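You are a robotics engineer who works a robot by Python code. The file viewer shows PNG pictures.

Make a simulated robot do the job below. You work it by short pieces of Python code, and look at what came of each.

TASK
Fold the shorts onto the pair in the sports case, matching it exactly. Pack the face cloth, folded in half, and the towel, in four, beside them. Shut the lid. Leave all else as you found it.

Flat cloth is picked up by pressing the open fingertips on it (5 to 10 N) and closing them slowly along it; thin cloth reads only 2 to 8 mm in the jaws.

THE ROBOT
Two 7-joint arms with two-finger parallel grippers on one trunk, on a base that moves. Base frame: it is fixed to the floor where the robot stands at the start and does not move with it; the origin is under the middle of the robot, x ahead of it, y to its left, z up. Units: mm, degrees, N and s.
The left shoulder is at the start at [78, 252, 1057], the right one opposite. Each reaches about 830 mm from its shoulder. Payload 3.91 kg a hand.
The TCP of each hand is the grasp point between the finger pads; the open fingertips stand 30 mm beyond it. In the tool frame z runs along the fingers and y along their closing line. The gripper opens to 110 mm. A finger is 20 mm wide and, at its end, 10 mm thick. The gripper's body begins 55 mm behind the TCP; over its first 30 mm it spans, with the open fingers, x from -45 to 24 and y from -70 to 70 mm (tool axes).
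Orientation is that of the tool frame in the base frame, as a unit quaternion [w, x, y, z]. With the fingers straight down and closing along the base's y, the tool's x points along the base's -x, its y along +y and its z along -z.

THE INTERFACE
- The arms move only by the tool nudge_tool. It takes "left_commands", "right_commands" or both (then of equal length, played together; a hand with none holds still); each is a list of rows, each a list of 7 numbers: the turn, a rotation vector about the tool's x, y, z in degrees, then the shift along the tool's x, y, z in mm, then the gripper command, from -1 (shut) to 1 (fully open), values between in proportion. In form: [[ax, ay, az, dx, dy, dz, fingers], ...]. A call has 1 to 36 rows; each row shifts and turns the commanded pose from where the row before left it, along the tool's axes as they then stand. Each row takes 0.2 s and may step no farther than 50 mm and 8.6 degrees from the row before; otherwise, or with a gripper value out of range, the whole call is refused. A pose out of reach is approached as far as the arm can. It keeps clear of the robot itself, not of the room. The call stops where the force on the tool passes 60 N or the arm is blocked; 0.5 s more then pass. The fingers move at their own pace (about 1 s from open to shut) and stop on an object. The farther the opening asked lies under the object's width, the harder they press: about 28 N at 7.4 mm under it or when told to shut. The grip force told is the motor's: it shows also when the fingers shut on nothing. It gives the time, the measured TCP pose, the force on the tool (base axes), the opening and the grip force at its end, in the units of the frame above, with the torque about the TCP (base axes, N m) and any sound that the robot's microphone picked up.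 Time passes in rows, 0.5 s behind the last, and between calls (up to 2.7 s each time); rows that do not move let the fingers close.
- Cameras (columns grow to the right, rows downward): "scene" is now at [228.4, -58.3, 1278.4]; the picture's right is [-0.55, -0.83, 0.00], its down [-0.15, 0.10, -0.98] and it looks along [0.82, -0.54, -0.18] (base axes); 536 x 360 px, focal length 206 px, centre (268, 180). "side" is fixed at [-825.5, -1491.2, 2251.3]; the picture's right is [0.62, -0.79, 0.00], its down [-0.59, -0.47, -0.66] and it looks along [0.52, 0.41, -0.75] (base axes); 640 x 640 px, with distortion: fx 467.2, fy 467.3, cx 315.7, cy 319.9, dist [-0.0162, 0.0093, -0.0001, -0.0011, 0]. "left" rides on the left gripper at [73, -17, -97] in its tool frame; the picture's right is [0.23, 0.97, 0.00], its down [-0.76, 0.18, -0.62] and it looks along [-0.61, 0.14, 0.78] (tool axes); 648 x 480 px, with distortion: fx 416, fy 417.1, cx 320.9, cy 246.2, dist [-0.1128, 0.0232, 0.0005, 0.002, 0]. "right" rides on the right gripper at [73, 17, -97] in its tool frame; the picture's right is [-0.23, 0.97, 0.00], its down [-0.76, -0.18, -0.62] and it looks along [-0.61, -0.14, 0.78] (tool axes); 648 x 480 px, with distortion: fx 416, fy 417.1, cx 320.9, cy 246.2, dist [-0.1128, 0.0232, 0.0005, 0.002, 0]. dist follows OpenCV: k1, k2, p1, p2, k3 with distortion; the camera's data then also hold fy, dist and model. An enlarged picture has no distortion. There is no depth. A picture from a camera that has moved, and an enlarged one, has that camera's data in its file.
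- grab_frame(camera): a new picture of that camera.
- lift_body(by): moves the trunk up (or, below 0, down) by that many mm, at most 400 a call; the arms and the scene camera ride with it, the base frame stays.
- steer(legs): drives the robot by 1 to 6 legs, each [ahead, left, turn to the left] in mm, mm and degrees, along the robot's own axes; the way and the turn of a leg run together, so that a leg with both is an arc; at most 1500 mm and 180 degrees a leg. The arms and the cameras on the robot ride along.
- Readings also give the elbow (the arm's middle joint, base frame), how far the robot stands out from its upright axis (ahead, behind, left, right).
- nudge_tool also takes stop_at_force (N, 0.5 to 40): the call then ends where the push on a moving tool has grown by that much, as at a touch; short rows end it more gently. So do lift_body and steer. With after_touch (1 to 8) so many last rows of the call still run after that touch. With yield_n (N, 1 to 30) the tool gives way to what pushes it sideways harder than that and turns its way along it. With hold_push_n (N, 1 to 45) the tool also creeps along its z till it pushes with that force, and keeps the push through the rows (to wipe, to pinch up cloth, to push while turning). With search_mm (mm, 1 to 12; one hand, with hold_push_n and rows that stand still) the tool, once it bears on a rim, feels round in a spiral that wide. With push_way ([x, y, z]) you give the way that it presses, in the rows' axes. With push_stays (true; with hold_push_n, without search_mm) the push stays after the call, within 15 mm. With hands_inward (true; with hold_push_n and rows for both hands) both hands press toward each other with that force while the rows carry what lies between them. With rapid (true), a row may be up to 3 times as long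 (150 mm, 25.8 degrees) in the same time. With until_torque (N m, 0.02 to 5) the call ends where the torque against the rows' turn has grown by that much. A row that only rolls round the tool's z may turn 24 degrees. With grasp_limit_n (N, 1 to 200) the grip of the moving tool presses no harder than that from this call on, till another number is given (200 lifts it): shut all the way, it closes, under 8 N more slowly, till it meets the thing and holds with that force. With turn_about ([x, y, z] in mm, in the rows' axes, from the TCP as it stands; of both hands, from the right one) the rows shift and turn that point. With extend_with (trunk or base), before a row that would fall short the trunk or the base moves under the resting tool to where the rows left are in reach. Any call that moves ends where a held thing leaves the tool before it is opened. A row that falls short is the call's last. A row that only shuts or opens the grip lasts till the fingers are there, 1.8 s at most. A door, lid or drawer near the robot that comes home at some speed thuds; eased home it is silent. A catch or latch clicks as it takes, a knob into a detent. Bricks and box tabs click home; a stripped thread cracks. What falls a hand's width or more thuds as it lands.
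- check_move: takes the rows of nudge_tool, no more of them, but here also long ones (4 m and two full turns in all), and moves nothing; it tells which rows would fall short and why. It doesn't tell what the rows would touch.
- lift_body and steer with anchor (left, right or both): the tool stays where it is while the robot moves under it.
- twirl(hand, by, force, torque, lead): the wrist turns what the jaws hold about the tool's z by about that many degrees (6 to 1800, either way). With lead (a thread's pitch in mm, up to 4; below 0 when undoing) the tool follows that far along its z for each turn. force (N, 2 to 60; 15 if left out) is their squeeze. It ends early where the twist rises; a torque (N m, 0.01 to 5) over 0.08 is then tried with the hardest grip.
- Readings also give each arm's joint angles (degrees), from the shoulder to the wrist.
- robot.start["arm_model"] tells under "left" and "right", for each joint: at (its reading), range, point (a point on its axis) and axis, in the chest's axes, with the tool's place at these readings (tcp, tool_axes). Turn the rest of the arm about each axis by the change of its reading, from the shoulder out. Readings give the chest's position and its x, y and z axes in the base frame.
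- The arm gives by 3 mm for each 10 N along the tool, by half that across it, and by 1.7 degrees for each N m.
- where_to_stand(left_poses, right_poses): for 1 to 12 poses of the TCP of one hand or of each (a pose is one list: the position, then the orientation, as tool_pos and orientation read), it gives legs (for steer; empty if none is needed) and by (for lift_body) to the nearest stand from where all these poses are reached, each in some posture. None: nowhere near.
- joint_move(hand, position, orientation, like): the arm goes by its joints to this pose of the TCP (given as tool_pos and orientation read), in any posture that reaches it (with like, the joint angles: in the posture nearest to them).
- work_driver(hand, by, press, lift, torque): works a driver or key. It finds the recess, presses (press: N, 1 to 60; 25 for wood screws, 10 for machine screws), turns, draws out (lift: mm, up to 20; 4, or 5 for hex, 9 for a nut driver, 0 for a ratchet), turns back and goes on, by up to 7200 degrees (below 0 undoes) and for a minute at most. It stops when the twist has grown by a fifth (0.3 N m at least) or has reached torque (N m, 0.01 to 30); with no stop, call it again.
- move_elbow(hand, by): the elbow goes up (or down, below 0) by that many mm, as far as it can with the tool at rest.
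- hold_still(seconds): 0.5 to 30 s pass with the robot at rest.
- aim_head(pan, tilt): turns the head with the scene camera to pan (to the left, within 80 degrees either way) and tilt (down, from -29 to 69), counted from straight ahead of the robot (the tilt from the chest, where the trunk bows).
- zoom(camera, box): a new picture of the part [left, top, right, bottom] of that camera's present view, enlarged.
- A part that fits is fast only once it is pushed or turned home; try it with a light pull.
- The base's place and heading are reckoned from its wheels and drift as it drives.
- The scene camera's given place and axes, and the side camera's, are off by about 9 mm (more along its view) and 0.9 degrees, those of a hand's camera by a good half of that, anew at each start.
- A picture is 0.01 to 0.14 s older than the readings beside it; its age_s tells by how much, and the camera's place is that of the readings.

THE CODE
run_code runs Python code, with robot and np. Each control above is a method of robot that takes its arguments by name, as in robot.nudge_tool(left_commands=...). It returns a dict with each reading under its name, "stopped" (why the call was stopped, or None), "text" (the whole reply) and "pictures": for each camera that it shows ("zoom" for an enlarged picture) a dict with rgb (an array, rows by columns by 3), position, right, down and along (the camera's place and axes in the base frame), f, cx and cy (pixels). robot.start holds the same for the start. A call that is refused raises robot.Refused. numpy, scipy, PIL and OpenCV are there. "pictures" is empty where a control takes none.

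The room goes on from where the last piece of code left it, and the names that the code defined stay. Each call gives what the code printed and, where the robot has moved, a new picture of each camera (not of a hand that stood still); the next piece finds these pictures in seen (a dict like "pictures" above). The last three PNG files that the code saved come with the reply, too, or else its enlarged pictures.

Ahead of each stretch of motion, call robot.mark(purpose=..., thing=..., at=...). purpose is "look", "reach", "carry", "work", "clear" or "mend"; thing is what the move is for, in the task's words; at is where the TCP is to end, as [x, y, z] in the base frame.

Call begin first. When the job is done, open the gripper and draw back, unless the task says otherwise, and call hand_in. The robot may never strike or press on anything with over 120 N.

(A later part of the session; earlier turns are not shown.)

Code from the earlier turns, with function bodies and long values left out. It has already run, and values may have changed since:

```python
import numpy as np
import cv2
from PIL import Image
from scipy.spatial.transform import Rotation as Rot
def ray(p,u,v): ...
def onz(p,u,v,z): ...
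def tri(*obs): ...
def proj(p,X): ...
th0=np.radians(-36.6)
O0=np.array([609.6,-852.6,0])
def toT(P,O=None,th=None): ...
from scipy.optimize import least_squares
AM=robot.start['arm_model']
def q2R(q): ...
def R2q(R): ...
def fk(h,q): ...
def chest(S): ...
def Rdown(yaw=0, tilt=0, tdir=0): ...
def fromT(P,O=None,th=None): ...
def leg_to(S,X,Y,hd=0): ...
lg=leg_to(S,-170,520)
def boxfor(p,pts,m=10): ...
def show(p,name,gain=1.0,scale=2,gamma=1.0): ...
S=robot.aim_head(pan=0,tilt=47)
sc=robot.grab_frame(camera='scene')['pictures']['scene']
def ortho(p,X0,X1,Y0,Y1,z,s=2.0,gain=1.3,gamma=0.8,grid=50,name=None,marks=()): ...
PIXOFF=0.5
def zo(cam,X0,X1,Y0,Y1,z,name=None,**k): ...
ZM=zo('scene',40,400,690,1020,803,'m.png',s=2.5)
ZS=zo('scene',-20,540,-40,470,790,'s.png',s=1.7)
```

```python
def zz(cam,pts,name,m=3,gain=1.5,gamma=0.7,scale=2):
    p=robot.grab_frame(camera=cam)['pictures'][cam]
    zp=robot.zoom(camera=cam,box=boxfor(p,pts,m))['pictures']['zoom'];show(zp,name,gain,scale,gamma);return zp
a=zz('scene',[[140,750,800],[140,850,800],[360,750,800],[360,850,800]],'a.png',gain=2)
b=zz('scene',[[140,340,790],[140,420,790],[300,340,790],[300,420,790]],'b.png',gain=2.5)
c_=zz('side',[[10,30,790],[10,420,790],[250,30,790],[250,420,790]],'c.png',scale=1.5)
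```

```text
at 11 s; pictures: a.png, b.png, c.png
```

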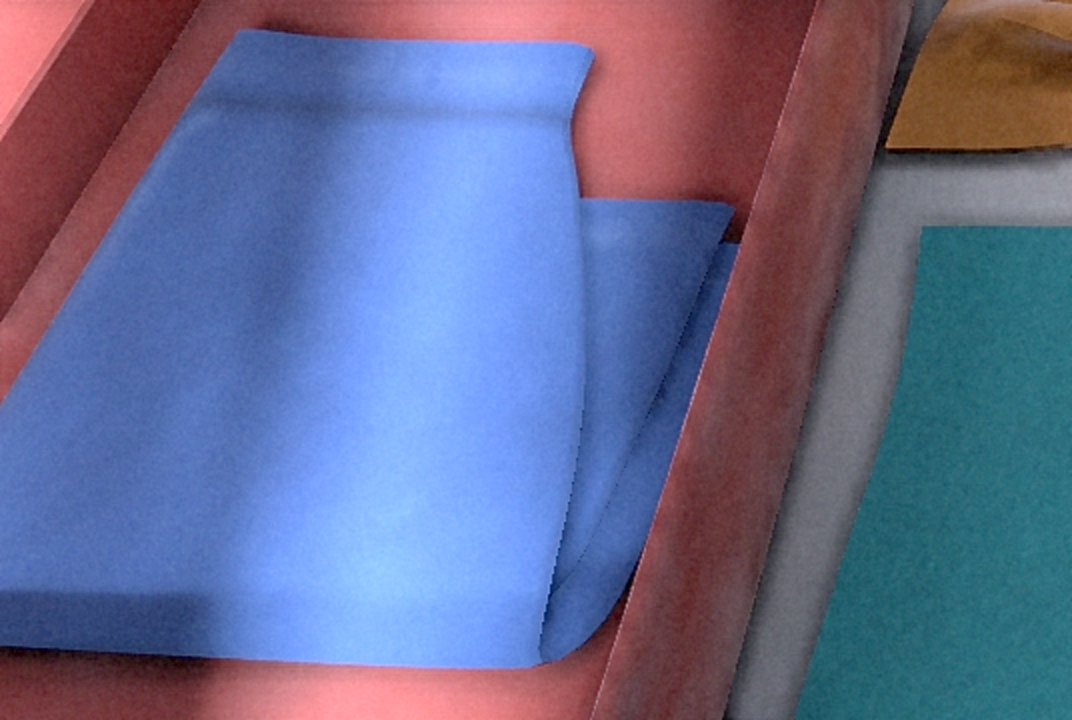

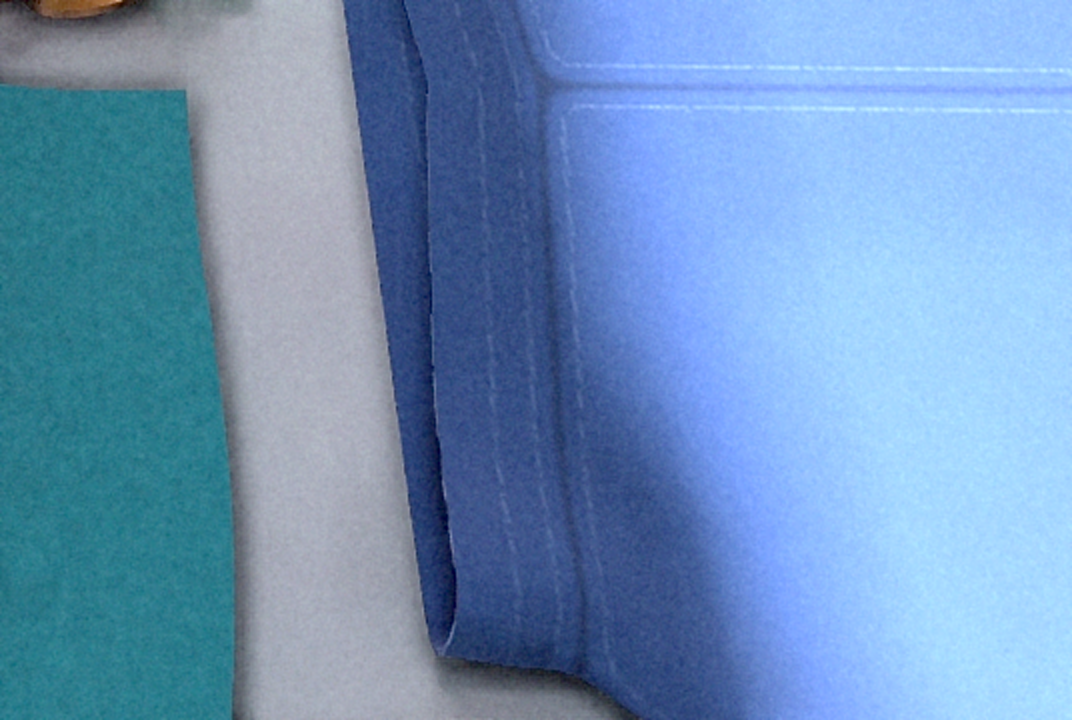

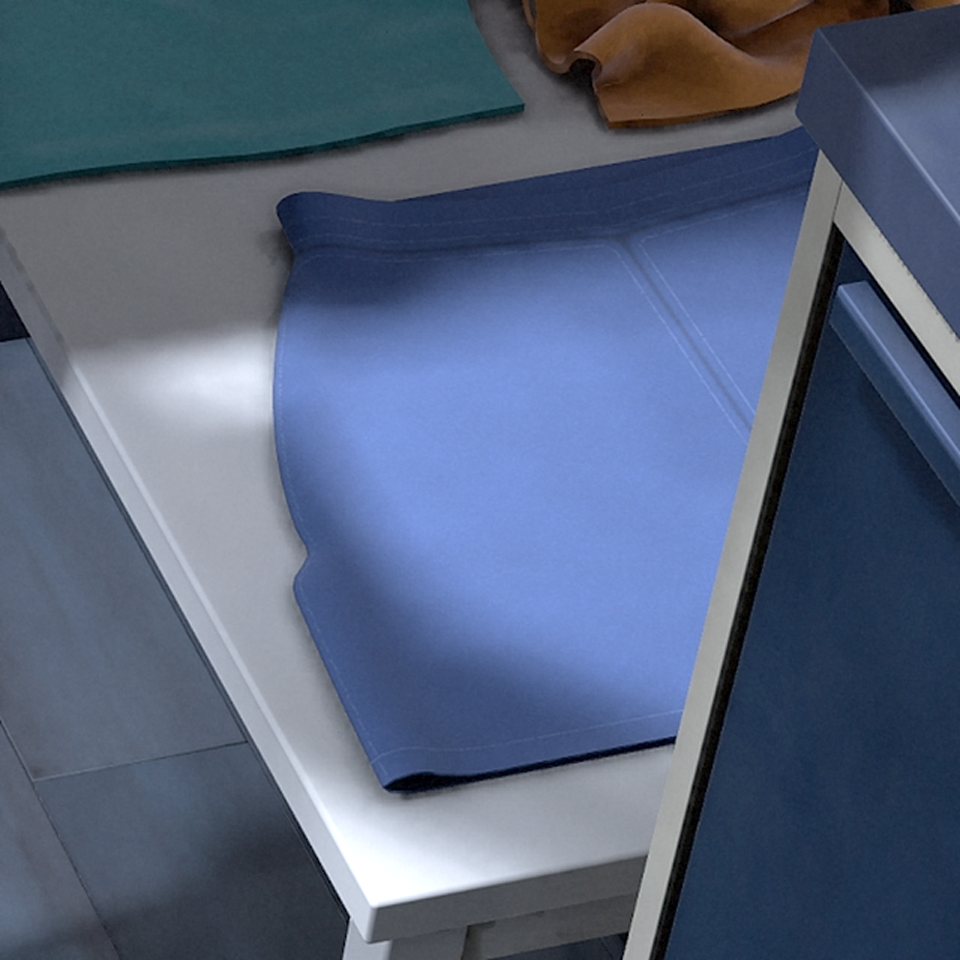

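```python
np.set_printoptions(precision=1,suppress=True)
def pose(S,h): return np.array(S[h+'_tool_pos'],float),q2R(S[h+'_orientation'])
PL=robot.grab_frame(camera='left')['pictures']['left'];PR=robot.grab_frame(camera='right')['pictures']['right']
for h,p in(('left',PL),('right',PR)):
    t,R=pose(S,h)
    pts=[t+R@np.array([x,y,30]) for y in(-65,-55,55,65) for x in(10,-10)]
    uv=proj(p,pts);print(h,uv.tolist())
    im=cv2.resize(np.clip(255*(p['rgb']/255.*1.4)**0.7,0,255).astype(np.uint8),None,fx=2,fy=2,interpolation=cv2.INTER_CUBIC)
    for u,v in uv: cv2.circle(im,(int(2*u),int(2*v)),3,(255,0,255),1)
    Image.fromarray(im).save(h+'.png')
sc=robot.grab_frame(camera='scene')['pictures']['scene']
t,R=pose(S,'left');pts=[t+R@np.array([x,y,30]) for y in(-65,-55,55,65) for x in(10,-10)]
zp=robot.zoom(camera='scene',box=[140,0,290,100])['pictures']['zoom'];uv=proj(zp,pts)
im=cv2.resize(np.clip(255*(zp['rgb']/255.*1.4)**0.7,0,255).astype(np.uint8),None,fx=2,fy=2,interpolation=cv2.INTER_CUBIC)
for u,v in uv: cv2.circle(im,(int(2*u),int(2*v)),3,(255,0,255),1)
Image.fromarray(im).save('a.png')
```

```text
left [[132.67245137356718, 124.23613185069327], [134.49761634415174, 176.83840730110762], [162.77725847371988, 129.90689812740453], [162.3267429955588, 181.97676385208447], [473.6324823905262, 194.59383022778906], [451.254227897728, 237.4892843212771], [498.04422070231624, 200.14557838477708], [474.32536613923946, 242.09052932639406]]
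right [[141.66284582969837, 203.7416859817365], [165.43448368701584, 245.33848870690747], [165.8224293016452, 198.18255073159412], [188.30060278101638, 240.7484778157941], [477.3713340048787, 132.64501705019052], [477.9014417523225, 184.775728298427], [507.93028716666345, 126.81642718914055], [506.1187573212684, 179.53315553720273]]
at 11 s; pictures: left.png, right.png, a.png
```

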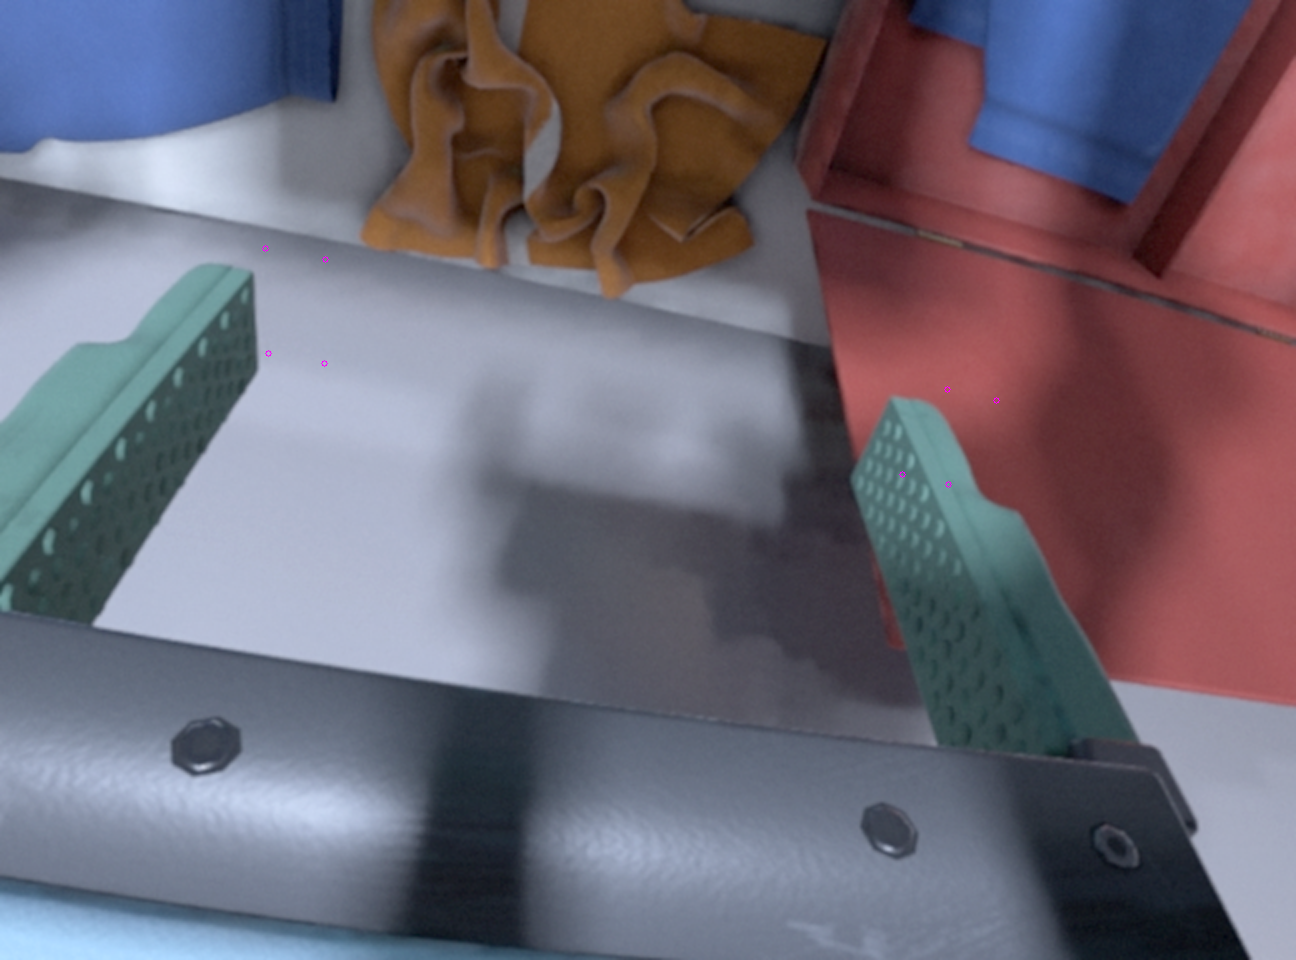

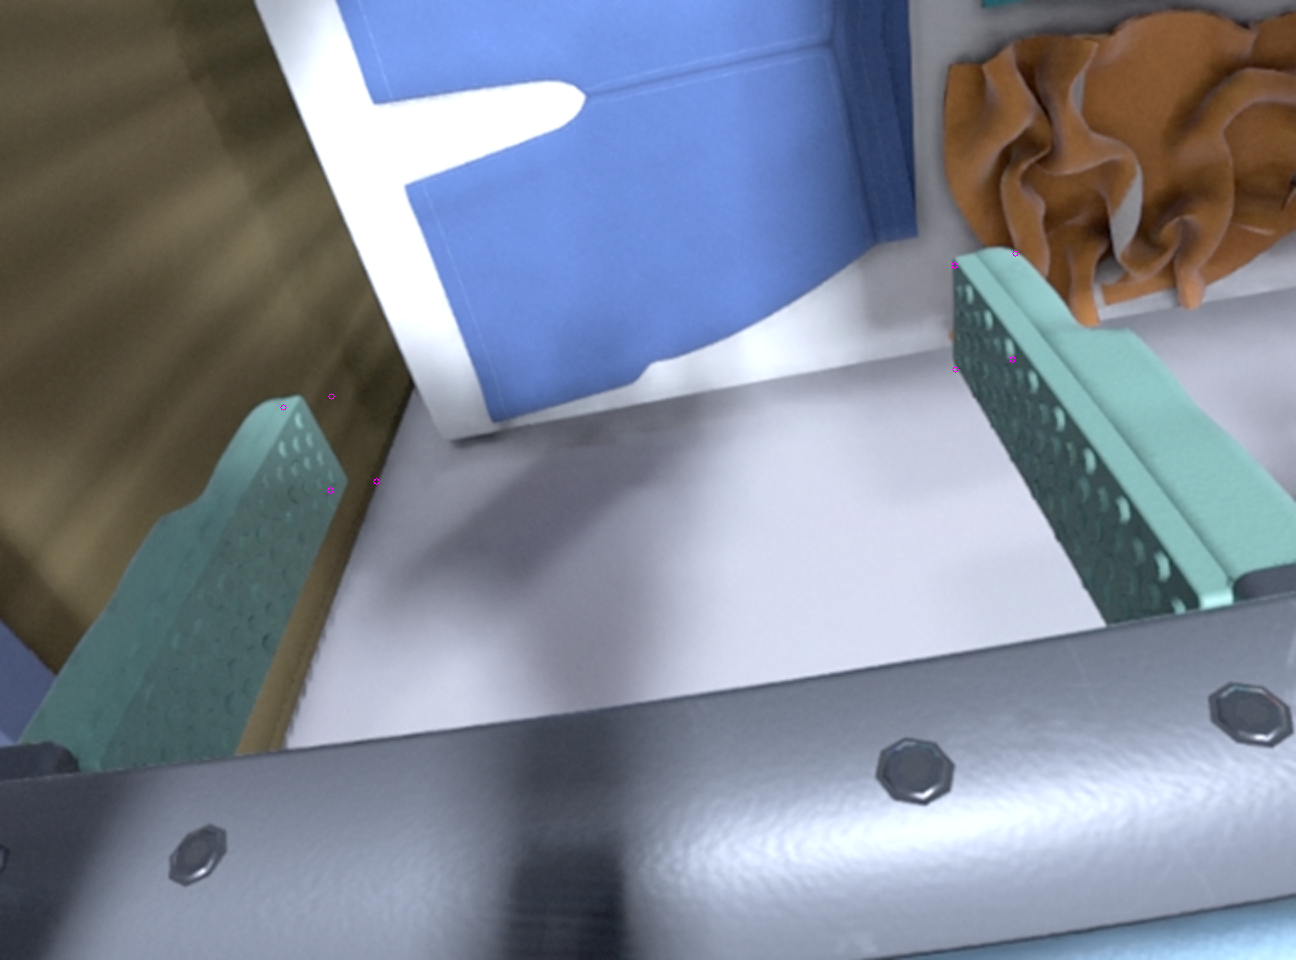

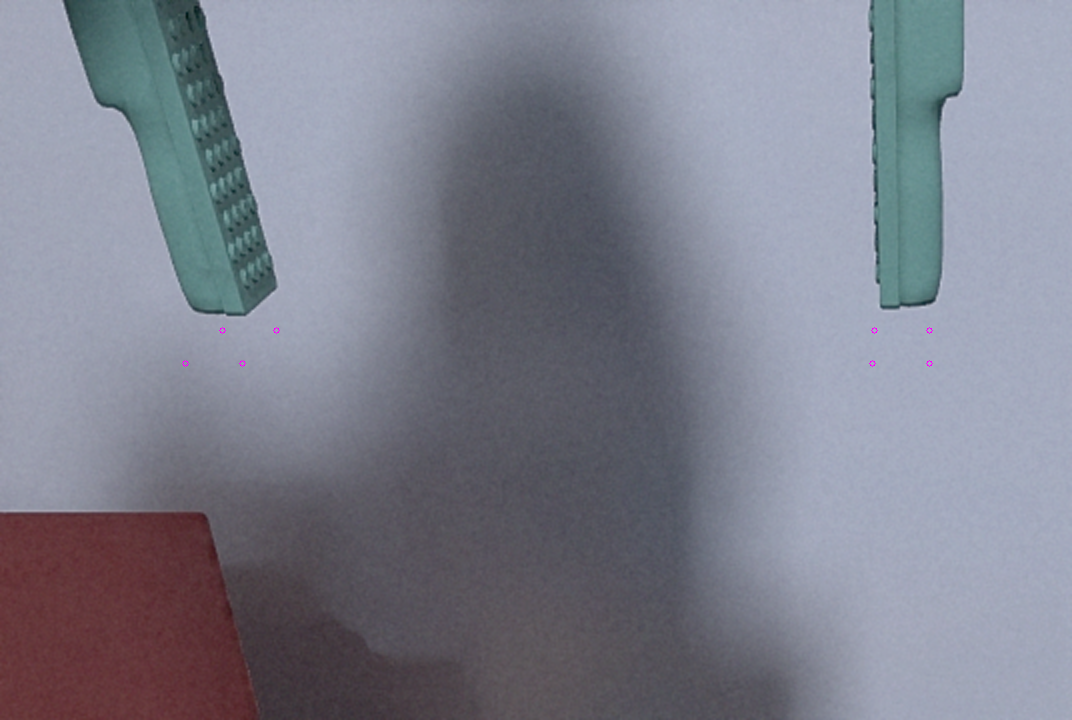

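```python
COR={'left':np.zeros(6),'right':np.zeros(6),'scene':np.zeros(6)}
def corr(p,c):
    q=dict(p);B=np.stack([p['right'],p['down'],p['along']],1)
    q['position']=np.array(p['position'])+B@c[:3]
    B=B@Rot.from_rotvec(np.radians(c[3:])).as_matrix()
    q['right'],q['down'],q['along']=B[:,0],B[:,1],B[:,2];return q
OBS=[] # (cam,pic,uv,point key or 3D, sigma px)
def light(p): return {k:v for k,v in p.items() if k!='rgb'}
tl,Rl=pose(S,'left');tr,Rr=pose(S,'right')
for (x,y),uv in zip([(10,-55),(-10,-55),(10,55),(-10,55)],[(253,272),(257,367),(893,398),(852,479)]): OBS.append(('left',light(PL),np.array(uv)/2,tl+Rl@[x,y,30],2.0))
for (x,y),uv in zip([(10,-55),(-10,-55),(10,55),(-10,55)],[(300,397),(347,483),(953,258),(954,366)]): OBS.append(('right',light(PR),np.array(uv)/2,tr+Rr@[x,y,30],2.0))
for (x,y),uv in zip([(10,55),(-10,55),(10,-55)],[(245,315),(276,287),(880,308)]): OBS.append(('scene',light(zp),np.array(uv)/2,tl+Rl@[x,y,30],8.0))
for k,uv in dict(tabBR=(452,440),hemF=(495,421),hemFi=(405,185),hemNi=(374,104),crotch=(586,96),waistF=(917,236),seam=(832,45),tealBR=(982,8),towA=(948,65)).items(): OBS.append(('right',light(PR),np.array(uv)/2,k,1.0))
for k,uv in dict(waistF=(335,100),mWR=(971,147),mWL=(1130,203),mH=(911,22),towB=(826,40)).items(): OBS.append(('left',light(PL),np.array(uv)/2,k,1.0))
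INIT={}
for k,P in dict(waistF=(430.6,409.4),hemF=(521.2,49.4),hemFi=(313.5,55.9),hemNi=(255.9,55.3),crotch=(283.5,198.2),seam=(284.7,360.6),tealBR=(282.9,458.8),tabBR=(525.9,9.4),towA=(313.5,437)).items():
    INIT[k]=fromT([*P,790]);OBS.append(('scene',light(ZS),proj(ZS,INIT[k])[0],k,1.0))
for k,P in dict(mWL=(357.2,965.2),mWR=(351.2,830),mH=(289.6,760.4),towB=(310,712.8)).items():
    INIT[k]=fromT([*P,803]);OBS.append(('scene',light(ZM),proj(ZM,INIT[k])[0],k,1.5))
def BA(OBS,INIT,zpri={}):
    keys=list(INIT);cams=list(COR)
    def un(x): return {c:x[6*i:6*i+6] for i,c in enumerate(cams)},{k:x[18+3*i:21+3*i] for i,k in enumerate(keys)}
    def res(x):
        C,P=un(x);r=[]
        for cam,p,uv,k,sg in OBS:
            X=P[k] if isinstance(k,str) else k
            r+=list((proj(corr(p,C[cam]),X)[0]-uv)/sg)
        for c in cams:
            s=1 if c=='scene' else 0.6
            r+=list(C[c][:3]/(6*s))+list(C[c][3:]/(0.55*s))
        for k,(z,sg) in zpri.items(): r.append((P[k][2]-z)/sg)
        return np.array(r)
    x0=np.concatenate([COR[c] for c in cams]+[INIT[k] for k in keys])
    sol=least_squares(res,x0);C,P=un(sol.x);print('rms',np.sqrt(np.mean(sol.fun**2)),'max',np.abs(sol.fun).max())
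    return C,P,sol
C,P,sol=BA(OBS,INIT)
for c in C: print(c,C[c].round(2).tolist())
for k in P: print(k,toT(P[k]))
```

```text
rms 0.5276621040932024 max 2.8784583184314547
left [10.36, -1.99, 2.75, -0.17, 0.17, 0.01]
right [2.46, -0.52, 6.65, 0.02, 0.2, 0.06]
scene [-0.87, 5.11, 0.09, -0.55, -0.03, -0.03]
waistF [434.4 406.2 764.5]
hemF [513.9  48.5 779.5]
hemFi [309.3  49.  774.8]
hemNi [250.7  49.5 776.6]
crotch [282.8 189.1 767.5]
seam [286.7 355.6 763.4]
tealBR [284.3 456.8 761.4]
tabBR [525.8   2.9 773.9]
towA [317.  433.8 759.5]
mWL [366.  989.5 767.2]
mWR [362.  851.5 763.9]
mH [296.2 776.1 765.4]
towB [322.3 727.7 756.9]
at 11 s; pictures: none, as the robot has not moved
```

```python
from scipy.interpolate import PchipInterpolator, CubicSpline
from scipy.spatial.transform import Slerp
for c in C: COR[c]=C[c]
def RT(yaw=0,tilt=0,tdir=None):
    return Rot.from_euler('z',th0).as_matrix()@Rdown(yaw,tilt,yaw if tdir is None else tdir)
def tcp(tip,R): return fromT(tip)-30*R[:,2]
def tipT(S,h):
    t,R=pose(S,h);return toT(t+30*R[:,2])
def g(w): return float(np.clip(w/55.-1,-1,1))
GR={'left':110.,'right':110.}
def sample(h,way,n,start=None,ease=True,ts=None):
    """way: list of (tipT,R,width); returns n poses (tcp,R,width)"""
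    t0,R0=pose(S,h) if start is None else start[:2]
    w0=GR[h] if start is None else start[2]
    Ps=[t0+30*R0[:,2]]+[fromT(w[0]) for w in way];Rs=[R0]+[w[1] for w in way];Ws=[w0]+[w[2] for w in way]
    if ts is None:
        d=[max(np.linalg.norm(Ps[i+1]-Ps[i]),5.5*np.degrees(Rot.from_matrix(Rs[i].T@Rs[i+1]).magnitude()),1e-3) for i in range(len(way))]
        ts=np.concatenate([[0],np.cumsum(d)])
    ts=np.array(ts,float);ts=ts/ts[-1]
    u=np.arange(1,n+1)/n
    if ease: u=0.55*u+0.45*(0.5-0.5*np.cos(np.pi*u))
    u=np.clip(u,0,1)
    pp=PchipInterpolator(ts,toT(np.array(Ps)))(u);rr=Slerp(ts,Rot.from_matrix(np.array(Rs)))(u).as_matrix();ww=np.interp(u,ts,Ws)
    return [(fromT(p)-30*R[:,2],R,w) for p,R,w in zip(pp,rr,ww)]
def rows_of(h,ps,start=None):
    t,R=pose(S,h) if start is None else start[:2];rows=[]
    for p,Rn,w in ps:
        rows.append([*np.degrees(Rot.from_matrix(R.T@Rn).as_rotvec()),*(R.T@(p-t)),g(w)]);t,R=p,Rn
    return [[float(v) for v in r] for r in rows]
def okrows(r,vm=48,am=8.4):
    r=np.array(r);return np.linalg.norm(r[:,:3],axis=1).max()<=am and np.linalg.norm(r[:,3:6],axis=1).max()<=vm
def plan(left=None,right=None,n=1,vm=48,ts=None,ease=True):
    while True:
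        kw={h+'_commands':rows_of(h,sample(h,w,n,ts=ts,ease=ease)) for h,w in(('left',left),('right',right)) if w}
        if all(okrows(r,vm) for r in kw.values()): return kw
        n+=1
        if n>36: raise Exception('too long')
def rep(S):
    print('t',S['clock'],'stopped',S['stopped'])
    for h in('left','right'):
        t,R=pose(S,h);Rt=Rot.from_euler('z',-th0).as_matrix()@R
        print(h,'tip',tipT(S,h),'z',np.round(Rt[:,2],2).tolist(),'x',np.round(Rt[:,0],2).tolist(),'w',S[h+'_grip_width'],'gf',S[h+'_grasp_force'],'F',toT(np.array(S[h+'_force'])+O0),'elb',toT(S[h+'_elbow']),'q',S[h+'_joint angles'])
    ex=[l for l in S['text'].split('\n') if not any(l.startswith(k) for k in('clock','left_','right_','trunk travel','robot x','stands out','chest','head pan'))]
    if ex: print(ex)
def run(kw,**k):
    global S
    S=robot.nudge_tool(**kw,**k)
    for h in GR:
        if h+'_commands' in kw: GR[h]=(kw[h+'_commands'][-1][6]+1)*55
    rep(S);return S
def go(left=None,right=None,n=1,vm=48,ts=None,ease=True,**k): return run(plan(left,right,n,vm,ts,ease),**k)
def chk(left=None,right=None):
    kw={}
    for h,w in(('left',left),('right',right)):
        if w: kw[h+'_commands']=rows_of(h,[(tcp(p,R),R,wd) for p,R,wd in w])
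    print(robot.check_move(**kw)['text'])
def mark(p,thing,at): robot.mark(purpose=p,thing=thing,at=[float(v) for v in fromT(np.array(at,float)+[0,0,30])])
rep(S)
for yaw,tl in[(0,12),(-20,15),(-30,20)]:
    L=[([400,375,900],RT(yaw,tl),46),([412,375,768],RT(yaw,tl),46),([283,375,900],RT(yaw,30),0),([154,375,780],RT(yaw,40),0)]
    Rr_=[([470,90,900],RT(0,12),46),([490,90,768],RT(0,12),46),([283,90,980],RT(0,30),0),([76,90,780],RT(0,40),0)]
    chk(L,Rr_)
```

```text
t 10.5 stopped None
left tip [ 330.1  589.2 1244.9] z [0.0, -0.0, -1.0] x [-1.0, -0.0, -0.0] w 109.9 gf 0.1 F [-0.1  0.1  0.1] elb [ 177.4  818.7 1324.8] q [144.3, 12.1, -79.8, 67.0, -67.8, 115.0, -117.8]
right tip [ 230.9  235.1 1241.7] z [0.0, -0.0, -1.0] x [-1.0, -0.0, -0.0] w 109.9 gf 0.1 F [ 0.   0.  -0.1] elb [  57.1   25.9 1315. ] q [159.9, 52.7, -93.6, 100.9, -55.2, 115.2, -124.5]
left hand would fall short: row 1, 2, 3 (row 1: the arm would meet the robot's body; short by 33.0 mm and 1.0 degrees; the last pose is in reach with the trunk moved by 50.0 mm; with extend_with the robot looks for a place from which the rows are in reach)
left hand would fall short: row 2 (row 2: the arm would meet the robot's body; short by 41.0 mm and 0.0 degrees; another posture of the arm reaches the last pose; with extend_with the robot looks for a place from which the rows are in reach)
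every row is in reach
at 11 s; pictures: scene, side
```

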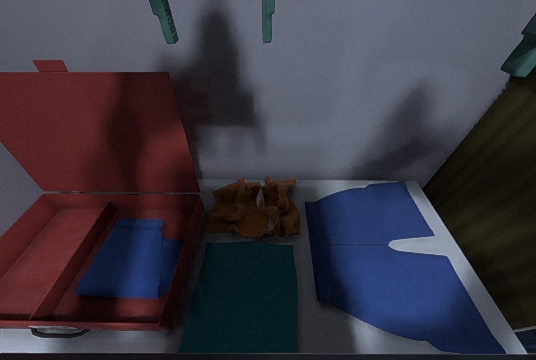

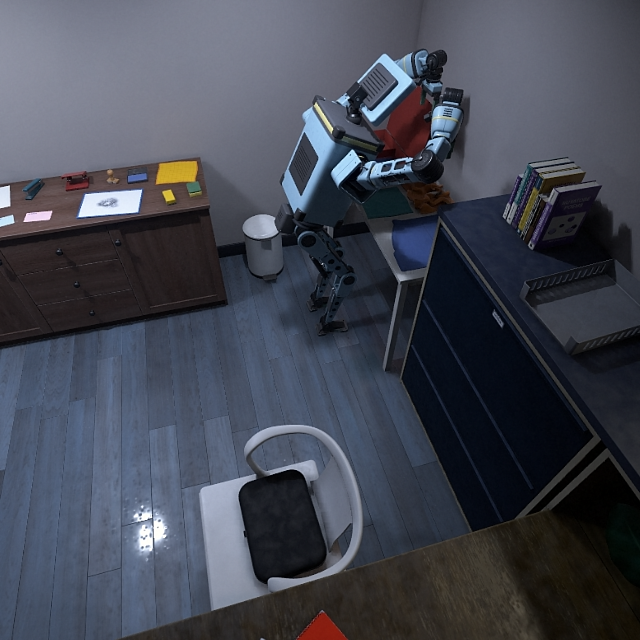

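```python
def baseT(S):
    x,y,h=S['robot x, y, heading'];p=toT([x,y,0]);return p[0],p[1],h-np.degrees(th0)
def virt(way,b):
    # express targets as if the base stood at b=(X,Y,hd)
    X0,Y0,h0=baseT(S);Q=Rot.from_euler('z',h0-b[2],degrees=True).as_matrix()
    return [(Q@(np.array(p,float)-[b[0],b[1],0])+[X0,Y0,0],Q@R,w) for p,R,w in way]
def chkv(b,left=None,right=None):
    print(b,end=' ');chk(virt(left,b) if left else None,virt(right,b) if right else None)
print(baseT(S))
for b in [(-120,520,-10),(-110,520,-15),(-100,520,-15),(-130,500,-10)]:
  for yaw,tl in[(0,8),(-10,10)]:
    L=[([400,375,900],RT(yaw,tl),46),([412,375,768],RT(yaw,tl),46),([283,375,900],RT(0,30),0),([154,375,780],RT(0,45),0)]
    Rr_=[([470,90,900],RT(0,12),46),([490,90,768],RT(0,12),46),([283,90,980],RT(0,35),0),([76,90,780],RT(0,45),0)]
    print(yaw,tl,end=' ');chkv(b,L,Rr_)
r=robot.check_move(left_commands=[[0,0,0,0,0,10,1]]);print(r.keys())
```

```text
(np.float64(-165.28477199313738), np.float64(521.6043751227328), np.float64(0.5))
0 8 (-120, 520, -10) left hand would fall short: row 4 (row 4: the arm would meet the robot's body; short by 10.0 mm and 1.0 degrees; the last pose is in reach with the trunk moved by 50.0 mm; with extend_with the robot looks for a place from which the rows are in reach)
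right hand would fall short: row 4 (row 4: joint 4 at its end (1 is at the shoulder); short by 171.0 mm and 6.0 degrees; another posture of the arm reaches the last pose; with extend_with the robot looks for a place from which the rows are in reach)
-10 10 (-120, 520, -10) left hand would fall short: row 4 (row 4: the arm would meet the robot's body; short by 6.0 mm and 1.0 degrees; the last pose is in reach with the trunk moved by 50.0 mm; with extend_with the robot looks for a place from which the rows are in reach)
right hand would fall short: row 4 (row 4: joint 4 at its end (1 is at the shoulder); short by 171.0 mm and 6.0 degrees; another posture of the arm reaches the last pose; with extend_with the robot looks for a place from which the rows are in reach)
0 8 (-110, 520, -15) left hand would fall short: row 4 (row 4: the arm would meet the robot's body; short by 10.0 mm and 1.0 degrees; the last pose is in reach with the trunk moved by 50.0 mm; with extend_with the robot looks for a place from which the rows are in reach)
right hand would fall short: row 4 (row 4: joint 3, 4, 5 at its end (1 is at the shoulder); short by 59.0 mm and 2.0 degrees; another posture of the arm reaches the last pose; with extend_with the robot looks for a place from which the rows are in reach)
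-10 10 (-110, 520, -15) left hand would fall short: row 4 (row 4: the arm would meet the robot's body; short by 8.0 mm and 1.0 degrees; the last pose is in reach with the trunk moved by 50.0 mm; with extend_with the robot looks for a place from which the rows are in reach)
right hand would fall short: row 4 (row 4: joint 3, 4, 5 at its end (1 is at the shoulder); short by 59.0 mm and 2.0 degrees; another posture of the arm reaches the last pose; with extend_with the robot looks for a place from which the rows are in reach)
0 8 (-100, 520, -15) left hand would fall short: row 4 (row 4: the arm would meet the robot's body; short by 21.0 mm and 2.0 degrees; no clear posture reaches the last pose from here; it does with the base -100.0 mm ahead and 0.0 to the left; it does with the tool turned by [-10.0, 4.0, -11.0] degrees about the base axes; with extend_with the robot looks for a place from which the rows are in reach)
right hand would fall short: row 4 (row 4: joint 4 at its end (1 is at the shoulder); short by 168.0 mm and 6.0 degrees; another posture of the arm reaches the last pose; with extend_with the robot looks for a place from which the rows are in reach)
-10 10 (-100, 520, -15) left hand would fall short: row 4 (row 4: the arm would meet the robot's body; short by 21.0 mm and 2.0 degrees; no clear posture reaches the last pose from here; it does with the base -100.0 mm ahead and 0.0 to the left; it does with the tool turned by [-10.0, 4.0, -11.0] degrees about the base axes; with extend_with the robot looks for a place from which the rows are in reach)
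right hand would fall short: row 4 (row 4: joint 4 at its end (1 is at the shoulder); short by 168.0 mm and 6.0 degrees; another posture of the arm reaches the last pose; with extend_with the robot looks for a place from which the rows are in reach)
0 8 (-130, 500, -10) right hand would fall short: row 4 (row 4: joint 4 at its end (1 is at the shoulder); short by 191.0 mm and 7.0 degrees; another posture of the arm reaches the last pose; with extend_with the robot looks for a place from which the rows are in reach)
-10 10 (-130, 500, -10) right hand would fall short: row 4 (row 4: joint 4 at its end (1 is at the shoulder); short by 191.0 mm and 7.0 degrees; another posture of the arm reaches the last pose; with extend_with the robot looks for a place from which the rows are in reach)
dict_keys(['stopped', 'text', 'every row is in reach', 'pictures'])
at 11 s; pictures: scene, side
```

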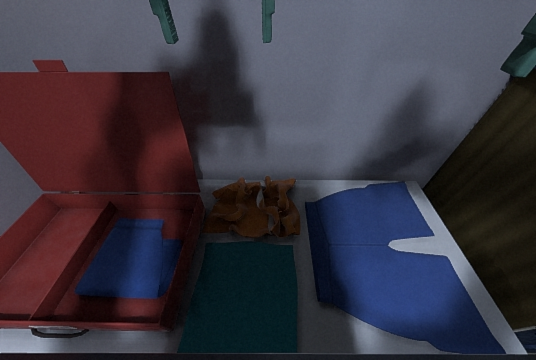

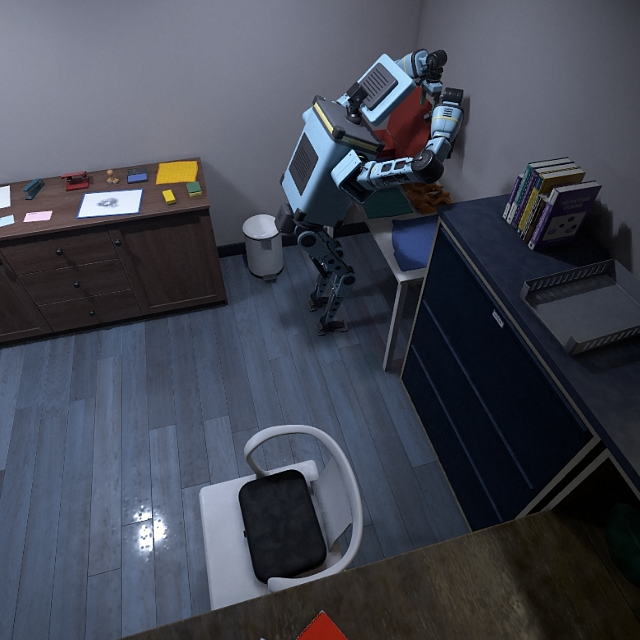

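```python
mark('reach','shorts',[412,375,770])
S=robot.steer(legs=[leg_to(S,-125,520,-10)]);rep(S);print(baseT(S))
go(left=[([385,400,930],RT(0,10),50)],right=[([385,185,930],RT(0,14),50)],n=10)
```

```text
t 12.0 stopped None
left tip [ 373.7  498.4 1244.9] z [0.0, 0.0, -1.0] x [-0.99, 0.17, 0.0] w 109.9 gf 0.0 F [ 0.1 -0.1  0.2] elb [ 263.4  750.8 1325. ] q [144.3, 12.1, -79.8, 67.0, -67.8, 115.0, -117.8]
right tip [ 213.7  167.3 1241.7] z [0.0, -0.0, -1.0] x [-0.98, 0.17, -0.0] w 109.9 gf 0.1 F [-0.2 -0.3  0. ] elb [   5.   -8. 1315.] q [159.9, 52.7, -93.6, 100.9, -55.2, 115.2, -124.5]
(np.float64(-128.19601795855743), np.float64(519.129637932154), np.float64(-9.600000000000001))
t 14.1 stopped stopped in row 9 (right hand): the arm was blocked (forearm on something outside); the commanded pose is now the measured one
left tip [380.9 421.4 992.6] z [0.14, -0.0, -0.99] x [-0.99, 0.04, -0.14] w 54.0 gf 0.0 F [0.  0.  0.1] elb [ 296.9  723.  1240. ] q [130.4, 8.3, -100.8, 86.3, -82.2, 82.2, -95.9]
right tip [348.9 182.8 995. ] z [0.19, -0.01, -0.98] x [-0.98, 0.03, -0.19] w 54.0 gf 0.1 F [-0.1 -0.1  0. ] elb [  68.3  -12.1 1223.1] q [133.6, 50.8, -104.8, 107.2, -87.1, 79.0, -132.3]
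["left joints allow a turn about the tool's z of: [70.0, -290.0]", "right joints allow a turn about the tool's z of: [300.0, -40.0]", 'the right forearm leant on something, up to 24 N', 'stops so far: 1', 'stopped in row 9 (right hand): the arm was blocked (forearm on something outside); the commanded pose is now the measured one']
at 14 s; pictures: scene, right, left, side
```

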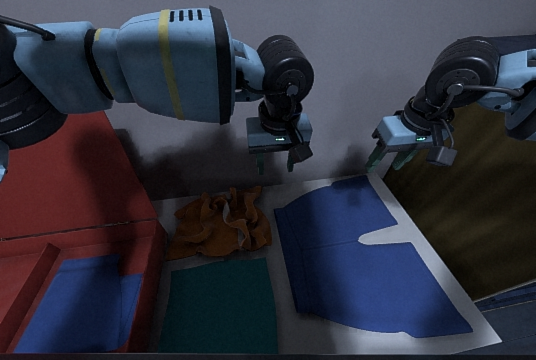

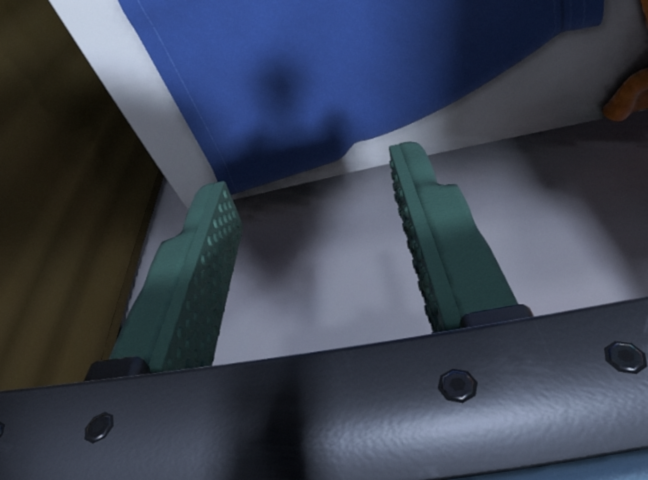

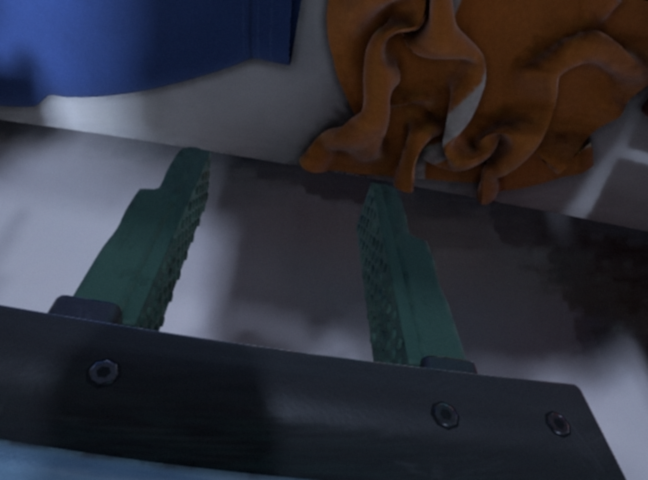

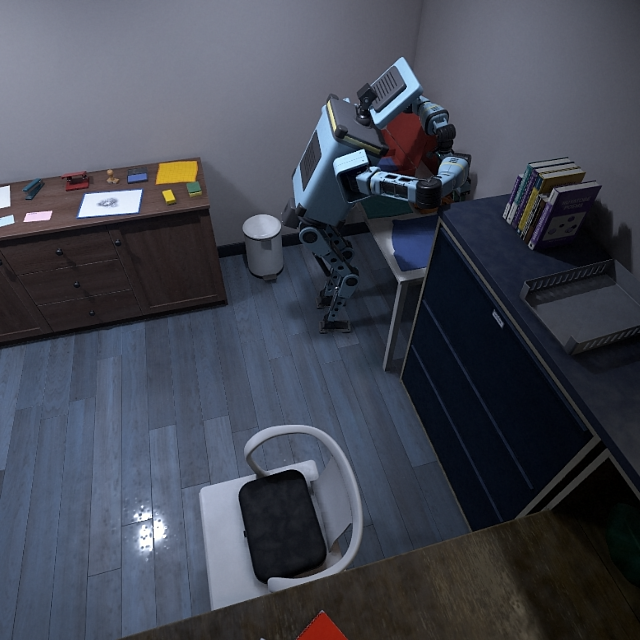

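```python
def jac(h,q):
    p,R,_=fk(h,q);J=np.zeros((6,7))
    for i in range(7):
        q2=np.array(q,float);q2[i]+=0.05;p2,R2,_=fk(h,q2)
        J[:3,i]=(p2-p)/0.05;J[3:,i]=np.degrees(Rot.from_matrix(R2@R.T).as_rotvec())/0.05
    return p,R,J
def ikstep(h,q,pt,Rt,it=4,w=np.ones(7)):
    rg=np.array(AM[h]['range']);q=np.array(q,float)
    for _ in range(it):
        p,R,J=jac(h,q);e=np.r_[pt-p,np.degrees(Rot.from_matrix(Rt@R.T).as_rotvec())]
        W=np.diag([1,1,1,5,5,5.]);J=W@J;e=W@e;free=np.ones(7)*w
        for _ in range(3):
            Jf=J*free;dq=free*(Jf.T@np.linalg.solve(Jf@Jf.T+0.05*np.eye(6),e))
            bad=((q+dq>rg[:,1])&(dq>0))|((q+dq<rg[:,0])&(dq<0))
            if not bad.any(): break
            free[bad]=0
        q=np.clip(q+np.clip(dq,-12,12),rg[:,0],rg[:,1])
    p,R,_=fk(h,q);return q,np.linalg.norm(p-pt)
def cabd(P):
    return np.linalg.norm([max(0,80-P[0]),max(0,P[1]+35),max(0,P[2]-1185)])
def simarm(h,ps,q=None,ch=None,verbose=True,every=1):
    c,Cm=chest(S) if ch is None else ch;q=np.array(S[h+'_joint angles'] if q is None else q,float);mn=1e9
    for i,(p,R,w) in enumerate(ps):
        q,e=ikstep(h,q,Cm.T@(p-c),Cm.T@R);pts=toT(c+fk(h,q)[2]@Cm.T)
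        d=min(cabd(pts[a]+(pts[b]-pts[a])*s) for a,b in((1,3),(3,5)) for s in np.linspace(0,1,8));mn=min(mn,d)
        if verbose and (i%every==0 or i==len(ps)-1): print(i,'elb',pts[3],'cab %.0f err %.0f'%(d,e),q.round(0))
    return q,mn
# replay the last move
for h,q0,st in(('right',[159.9,52.7,-93.6,100.9,-55.2,115.2,-124.5],[213.7,167.3,1241.7]),('left',[144.3,12.1,-79.8,67,-67.8,115,-117.8],[373.7,498.4,1244.9])):
    R0=RT(-9.8,0);ps=sample(h,[(tipT(S,h),pose(S,h)[1],50)],10,start=(tcp(st,R0),R0,110))
    simarm(h,ps,q0,every=20);print(S[h+'_joint angles'],toT(S[h+'_elbow']))
```

```text
0 elb [   8.1   -9.  1307.9] cab 145 err 0 [ 158.   53.  -94.  102.  -57.  113. -126.]
9 elb [  67.3  -10.5 1223.6] cab 47 err 0 [ 134.   51. -105.  107.  -87.   79. -132.]
[133.6, 50.8, -104.8, 107.2, -87.1, 79.0, -132.3] [  68.3  -12.1 1223.1]
0 elb [ 266.8  752.1 1316.8] cab 590 err 0 [ 143.   12.  -80.   69.  -69.  113. -116.]
9 elb [ 301.7  726.7 1213.2] cab 457 err 0 [125.   9. -94.  86. -88.  88. -95.]
[130.4, 8.3, -100.8, 86.3, -82.2, 82.2, -95.9] [ 296.9  723.  1240. ]
at 14 s; pictures: none, as the robot has not moved
```

```python
def swivel(h,q,dz,ch=None):
    c,Cm=chest(S) if ch is None else ch;q=np.array(q,float);p0,R0,pts=fk(h,q);z0=(c+Cm@pts[3])[2];rg=np.array(AM[h]['range'])
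    for _ in range(200):
        p,R,J=jac(h,q);n=np.linalg.svd(J)[2][-1]
        z=(c+Cm@fk(h,q)[2][3])[2]
        if abs(z-z0)>=abs(dz): break
        z2=(c+Cm@fk(h,q+n*0.1)[2][3])[2];q2=q+n*2*np.sign((z2-z)*dz)
        if ((q2>rg[:,1]-2)|(q2<rg[:,0]+2)).any(): print('limit',q2.round(0));break
        q,_=ikstep(h,q2,p0,R0,it=1)
    return q
for dz in (100,140):
    q=swivel('right',S['right_joint angles'],dz);c,Cm=chest(S);print('dz',dz,q.round(0),toT(c+Cm@fk('right',q)[2][3]))
    ps=sample('right',[([465,110,880],RT(0,12),50),([490,90,770],RT(0,12),50)],12)
    q,m=simarm('right',ps,q,every=4);print('min',m)
    ps2=sample('right',[([460,90,875],RT(0,20),0),([390,90,945],RT(0,28),0),([283,90,975],RT(0,35),0),([150,90,920],RT(0,40),0),([76,90,785],RT(0,45),0)],16,start=ps[-1])
    q,m=simarm('right',ps2,q,every=2);print('min',m)
```

```text
dz 100 [ 159.   39. -140.  107.  -70.   57. -137.] [  62.6   35.6 1327.5]
0 elb [  70.6   36.4 1320.1] cab 150 err 0 [ 157.   39. -140.  104.  -70.   56. -140.]
4 elb [ 120.5   48.6 1264. ] cab 113 err 0 [ 141.   35. -138.   82.  -67.   53. -154.]
8 elb [ 159.9   70.6 1183.9] cab 106 err 0 [ 124.   29. -134.   61.  -64.   49. -167.]
11 elb [ 168.    83.6 1122.6] cab 119 err 0 [ 112.   27. -125.   49.  -68.   49. -172.]
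min 100.95978268001548
0 elb [ 159.2   68.  1146. ] cab 103 err 0 [ 116.   30. -127.   57.  -70.   48. -168.]
2 elb [ 126.9   33.2 1198.4] cab 70 err 0 [ 128.   38. -131.   74.  -77.   45. -158.]
4 elb [  65.1   -5.7 1245.5] cab 61 err 0 [ 142.   48. -136.   95.  -88.   43. -145.]
6 elb [ -31.9  -48.2 1246.3] cab 51 err 0 [ 158.   65. -143.  118. -104.   47. -134.]
8 elb [-149.5  -68.  1141. ] cab 89 err 0 [ 168.   93. -144.  138. -116.   63. -138.]
10 elb [-246.    -9.8 1018.9] cab 78 err 45 [ 165.  122. -139.  138. -113.   67. -167.]
12 elb [-320.    10.6 1091.7] cab 125 err 47 [ 130.  125. -133.  138. -121.   34. -171.]
14 elb [-324.5    7.4 1131.8] cab 195 err 24 [ 115.  123. -141.  144. -154.   22. -150.]
15 elb [-337.    19.1 1125. ] cab 188 err 24 [ 117.  126. -141.  140. -154.   21. -148.]
min 50.5736844500832
limit [ 162.   36. -145.  107.  -66.   53. -139.]
dz 140 [ 161.   37. -144.  107.  -67.   54. -138.] [  62.9   44.6 1338.6]
0 elb [  71.2   44.9 1330.6] cab 160 err 0 [ 159.   37. -144.  104.  -67.   54. -141.]
4 elb [ 122.2   54.1 1271. ] cab 121 err 0 [ 143.   33. -141.   82.  -64.   52. -155.]
8 elb [ 161.7   73.9 1188.2] cab 109 err 0 [ 125.   28. -137.   61.  -61.   48. -168.]
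11 elb [ 168.3   83.9 1123.1] cab 119 err 0 [ 112.   27. -126.   49.  -68.   49. -172.]
min 105.71629163816053
0 elb [ 159.5   68.3 1146.6] cab 103 err 0 [ 116.   30. -127.   57.  -70.   48. -168.]
2 elb [ 127.3   33.8 1199.4] cab 70 err 0 [ 128.   38. -131.   74.  -77.   45. -158.]
4 elb [  65.5   -4.9 1247.1] cab 62 err 0 [ 143.   48. -137.   95.  -88.   43. -145.]
6 elb [ -31.5  -47.4 1248.6] cab 52 err 0 [ 159.   65. -144.  118. -104.   46. -134.]
8 elb [-149.5  -68.  1140.7] cab 89 err 0 [ 169.   93. -145.  138. -116.   63. -138.]
10 elb [-245.7   -9.  1017.1] cab 78 err 45 [ 165.  122. -139.  138. -113.   68. -167.]
12 elb [-320.5   11.4 1090.2] cab 125 err 47 [ 130.  125. -133.  138. -121.   34. -171.]
14 elb [-357.1   45.3 1095.8] cab 188 err 14 [ 125.  133. -141.  143. -143.   29. -162.]
15 elb [-350.5   34.  1113.8] cab 189 err 28 [ 120.  130. -141.  140. -143.   22. -161.]
min 51.53895599351621
at 14 s; pictures: none, as the robot has not moved
```

```python
c,Cm=chest(S)
ps0=sample('right',[([440,240,960],RT(0,12),50)],5)
q0,m=simarm('right',ps0,every=1);print('min',m)
for dz in (-200,-260):
    qq=q0;mm=1e9
    for k in range(10):
        qq=swivel('right',qq,dz/10);pts=toT(c+fk('right',qq)[2]@Cm.T);mm=min(mm,cabd(pts[3]))
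    print('dz',dz,qq.round(0),pts[3],mm)
    ps=sample('right',[([475,110,850],RT(0,12),50),([490,90,770],RT(0,12),50)],8,start=ps0[-1])
    q,m=simarm('right',ps,qq,every=3);print('min',m)
    ps2=sample('right',[([460,90,865],RT(0,24),0),([370,90,935],RT(0,35),0)],8,start=ps[-1])
    q,m=simarm('right',ps2,q,every=2);print('min',m)
    ps3=sample('right',[([300,90,865],RT(0,42),0),([246,90,785],RT(0,45),0)],8,start=ps2[-1])
    q,m=simarm('right',ps3,q,every=3);print('(base 170 back) min',m)
```

```text
0 elb [  80.6   -1.5 1222.9] cab 51 err 0 [ 133.   48. -105.  105.  -87.   78. -133.]
1 elb [  99.4   12.5 1220.7] cab 59 err 0 [ 131.   44. -105.  100.  -88.   77. -133.]
2 elb [ 119.2   29.7 1217.1] cab 72 err 0 [ 129.   40. -105.   95.  -88.   75. -134.]
3 elb [ 136.    46.3 1212.8] cab 86 err 0 [ 128.   36. -105.   90.  -88.   74. -135.]
4 elb [ 147.    58.5 1209.2] cab 97 err 0 [ 127.   33. -105.   87.  -88.   74. -136.]
min 50.56574563955469
limit [  85.   20.  -38.   87. -133.  113. -151.]
limit [  85.   20.  -38.   87. -133.  113. -151.]
dz -200 [  86.   21.  -39.   87. -132.  112. -150.] [ 156.5  114.5 1023.4] 88.72729902569995
0 elb [ 149.7  103.9 1022.2] cab 139 err 0 [  85.   23.  -39.   85. -132.  110. -153.]
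3 elb [ 128.5   79.9 1013.5] cab 115 err 0 [  82.   28.  -39.   73. -133.   98. -166.]
6 elb [ 132.7   76.6 1025.4] cab 112 err 0 [  86.   30.  -56.   55. -122.   78. -172.]
7 elb [ 140.6   77.9 1039.2] cab 113 err 0 [  90.   30.  -69.   49. -113.   70. -172.]
min 111.06541133771003
0 elb [ 129.1   60.7 1043.9] cab 96 err 0 [  90.   33.  -69.   57. -113.   70. -169.]
2 elb [  92.4   17.9 1057.3] cab 53 err 0 [  90.   43.  -67.   75. -115.   71. -160.]
4 elb [  45.5  -19.1 1072. ] cab 31 err 0 [  89.   54.  -65.   93. -117.   69. -152.]
6 elb [  -7.6  -46.7 1088.3] cab 29 err 0 [  86.   64.  -63.  109. -119.   67. -145.]
7 elb [ -28.3  -54.3 1095.6] cab 38 err 0 [  85.   68.  -62.  114. -120.   66. -143.]
min 28.083691531188798
0 elb [ -43.5  -58.1 1096.6] cab 41 err 0 [  83.   71.  -62.  117. -122.   63. -141.]
3 elb [-100.7  -66.7 1106.4] cab 68 err 0 [  70.   80.  -67.  127. -142.   47. -126.]
6 elb [-143.4  -58.7 1073.9] cab 96 err 0 [  24.   79.  -34.  127. -163.   40. -119.]
7 elb [-162.7  -48.9 1049.4] cab 105 err 0 [  11.   74.  -22.  126. -164.   39. -124.]
(base 170 back) min 41.01206509958276
limit [  85.   20.  -38.   87. -133.  113. -151.]
limit [  85.   20.  -38.   87. -133.  113. -151.]
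limit [  85.   20.  -38.   87. -133.  113. -151.]
limit [  85.   20.  -38.   87. -133.  113. -151.]
dz -260 [  86.   21.  -39.   87. -132.  112. -150.] [ 156.5  114.5 1023.4] 89.0296476852528
0 elb [ 149.7  103.9 1022.2] cab 139 err 0 [  85.   23.  -39.   85. -132.  110. -153.]
3 elb [ 128.5   79.9 1013.5] cab 115 err 0 [  82.   28.  -39.   73. -133.   98. -166.]
6 elb [ 132.7   76.6 1025.4] cab 112 err 0 [  86.   30.  -56.   55. -122.   78. -172.]
7 elb [ 140.6   77.9 1039.2] cab 113 err 0 [  90.   30.  -69.   49. -113.   70. -172.]
min 111.06542849873122
0 elb [ 129.1   60.7 1043.9] cab 96 err 0 [  90.   33.  -69.   57. -113.   70. -169.]
2 elb [  92.4   17.9 1057.3] cab 53 err 0 [  90.   43.  -67.   75. -115.   71. -160.]
4 elb [  45.5  -19.1 1072. ] cab 31 err 0 [  89.   54.  -65.   93. -117.   69. -152.]
6 elb [  -7.6  -46.7 1088.3] cab 29 err 0 [  86.   64.  -63.  109. -119.   67. -145.]
7 elb [ -28.3  -54.3 1095.6] cab 38 err 0 [  85.   68.  -62.  114. -120.   66. -143.]
min 28.083700345334393
0 elb [ -43.5  -58.1 1096.6] cab 41 err 0 [  83.   71.  -62.  117. -122.   63. -141.]
3 elb [-100.7  -66.7 1106.4] cab 68 err 0 [  70.   80.  -67.  127. -142.   47. -126.]
6 elb [-143.4  -58.7 1073.9] cab 96 err 0 [  24.   79.  -34.  127. -163.   40. -119.]
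7 elb [-162.7  -48.9 1049.4] cab 105 err 0 [  11.   74.  -22.  126. -164.   39. -124.]
(base 170 back) min 41.01207000505647
at 14 s; pictures: none, as the robot has not moved
```

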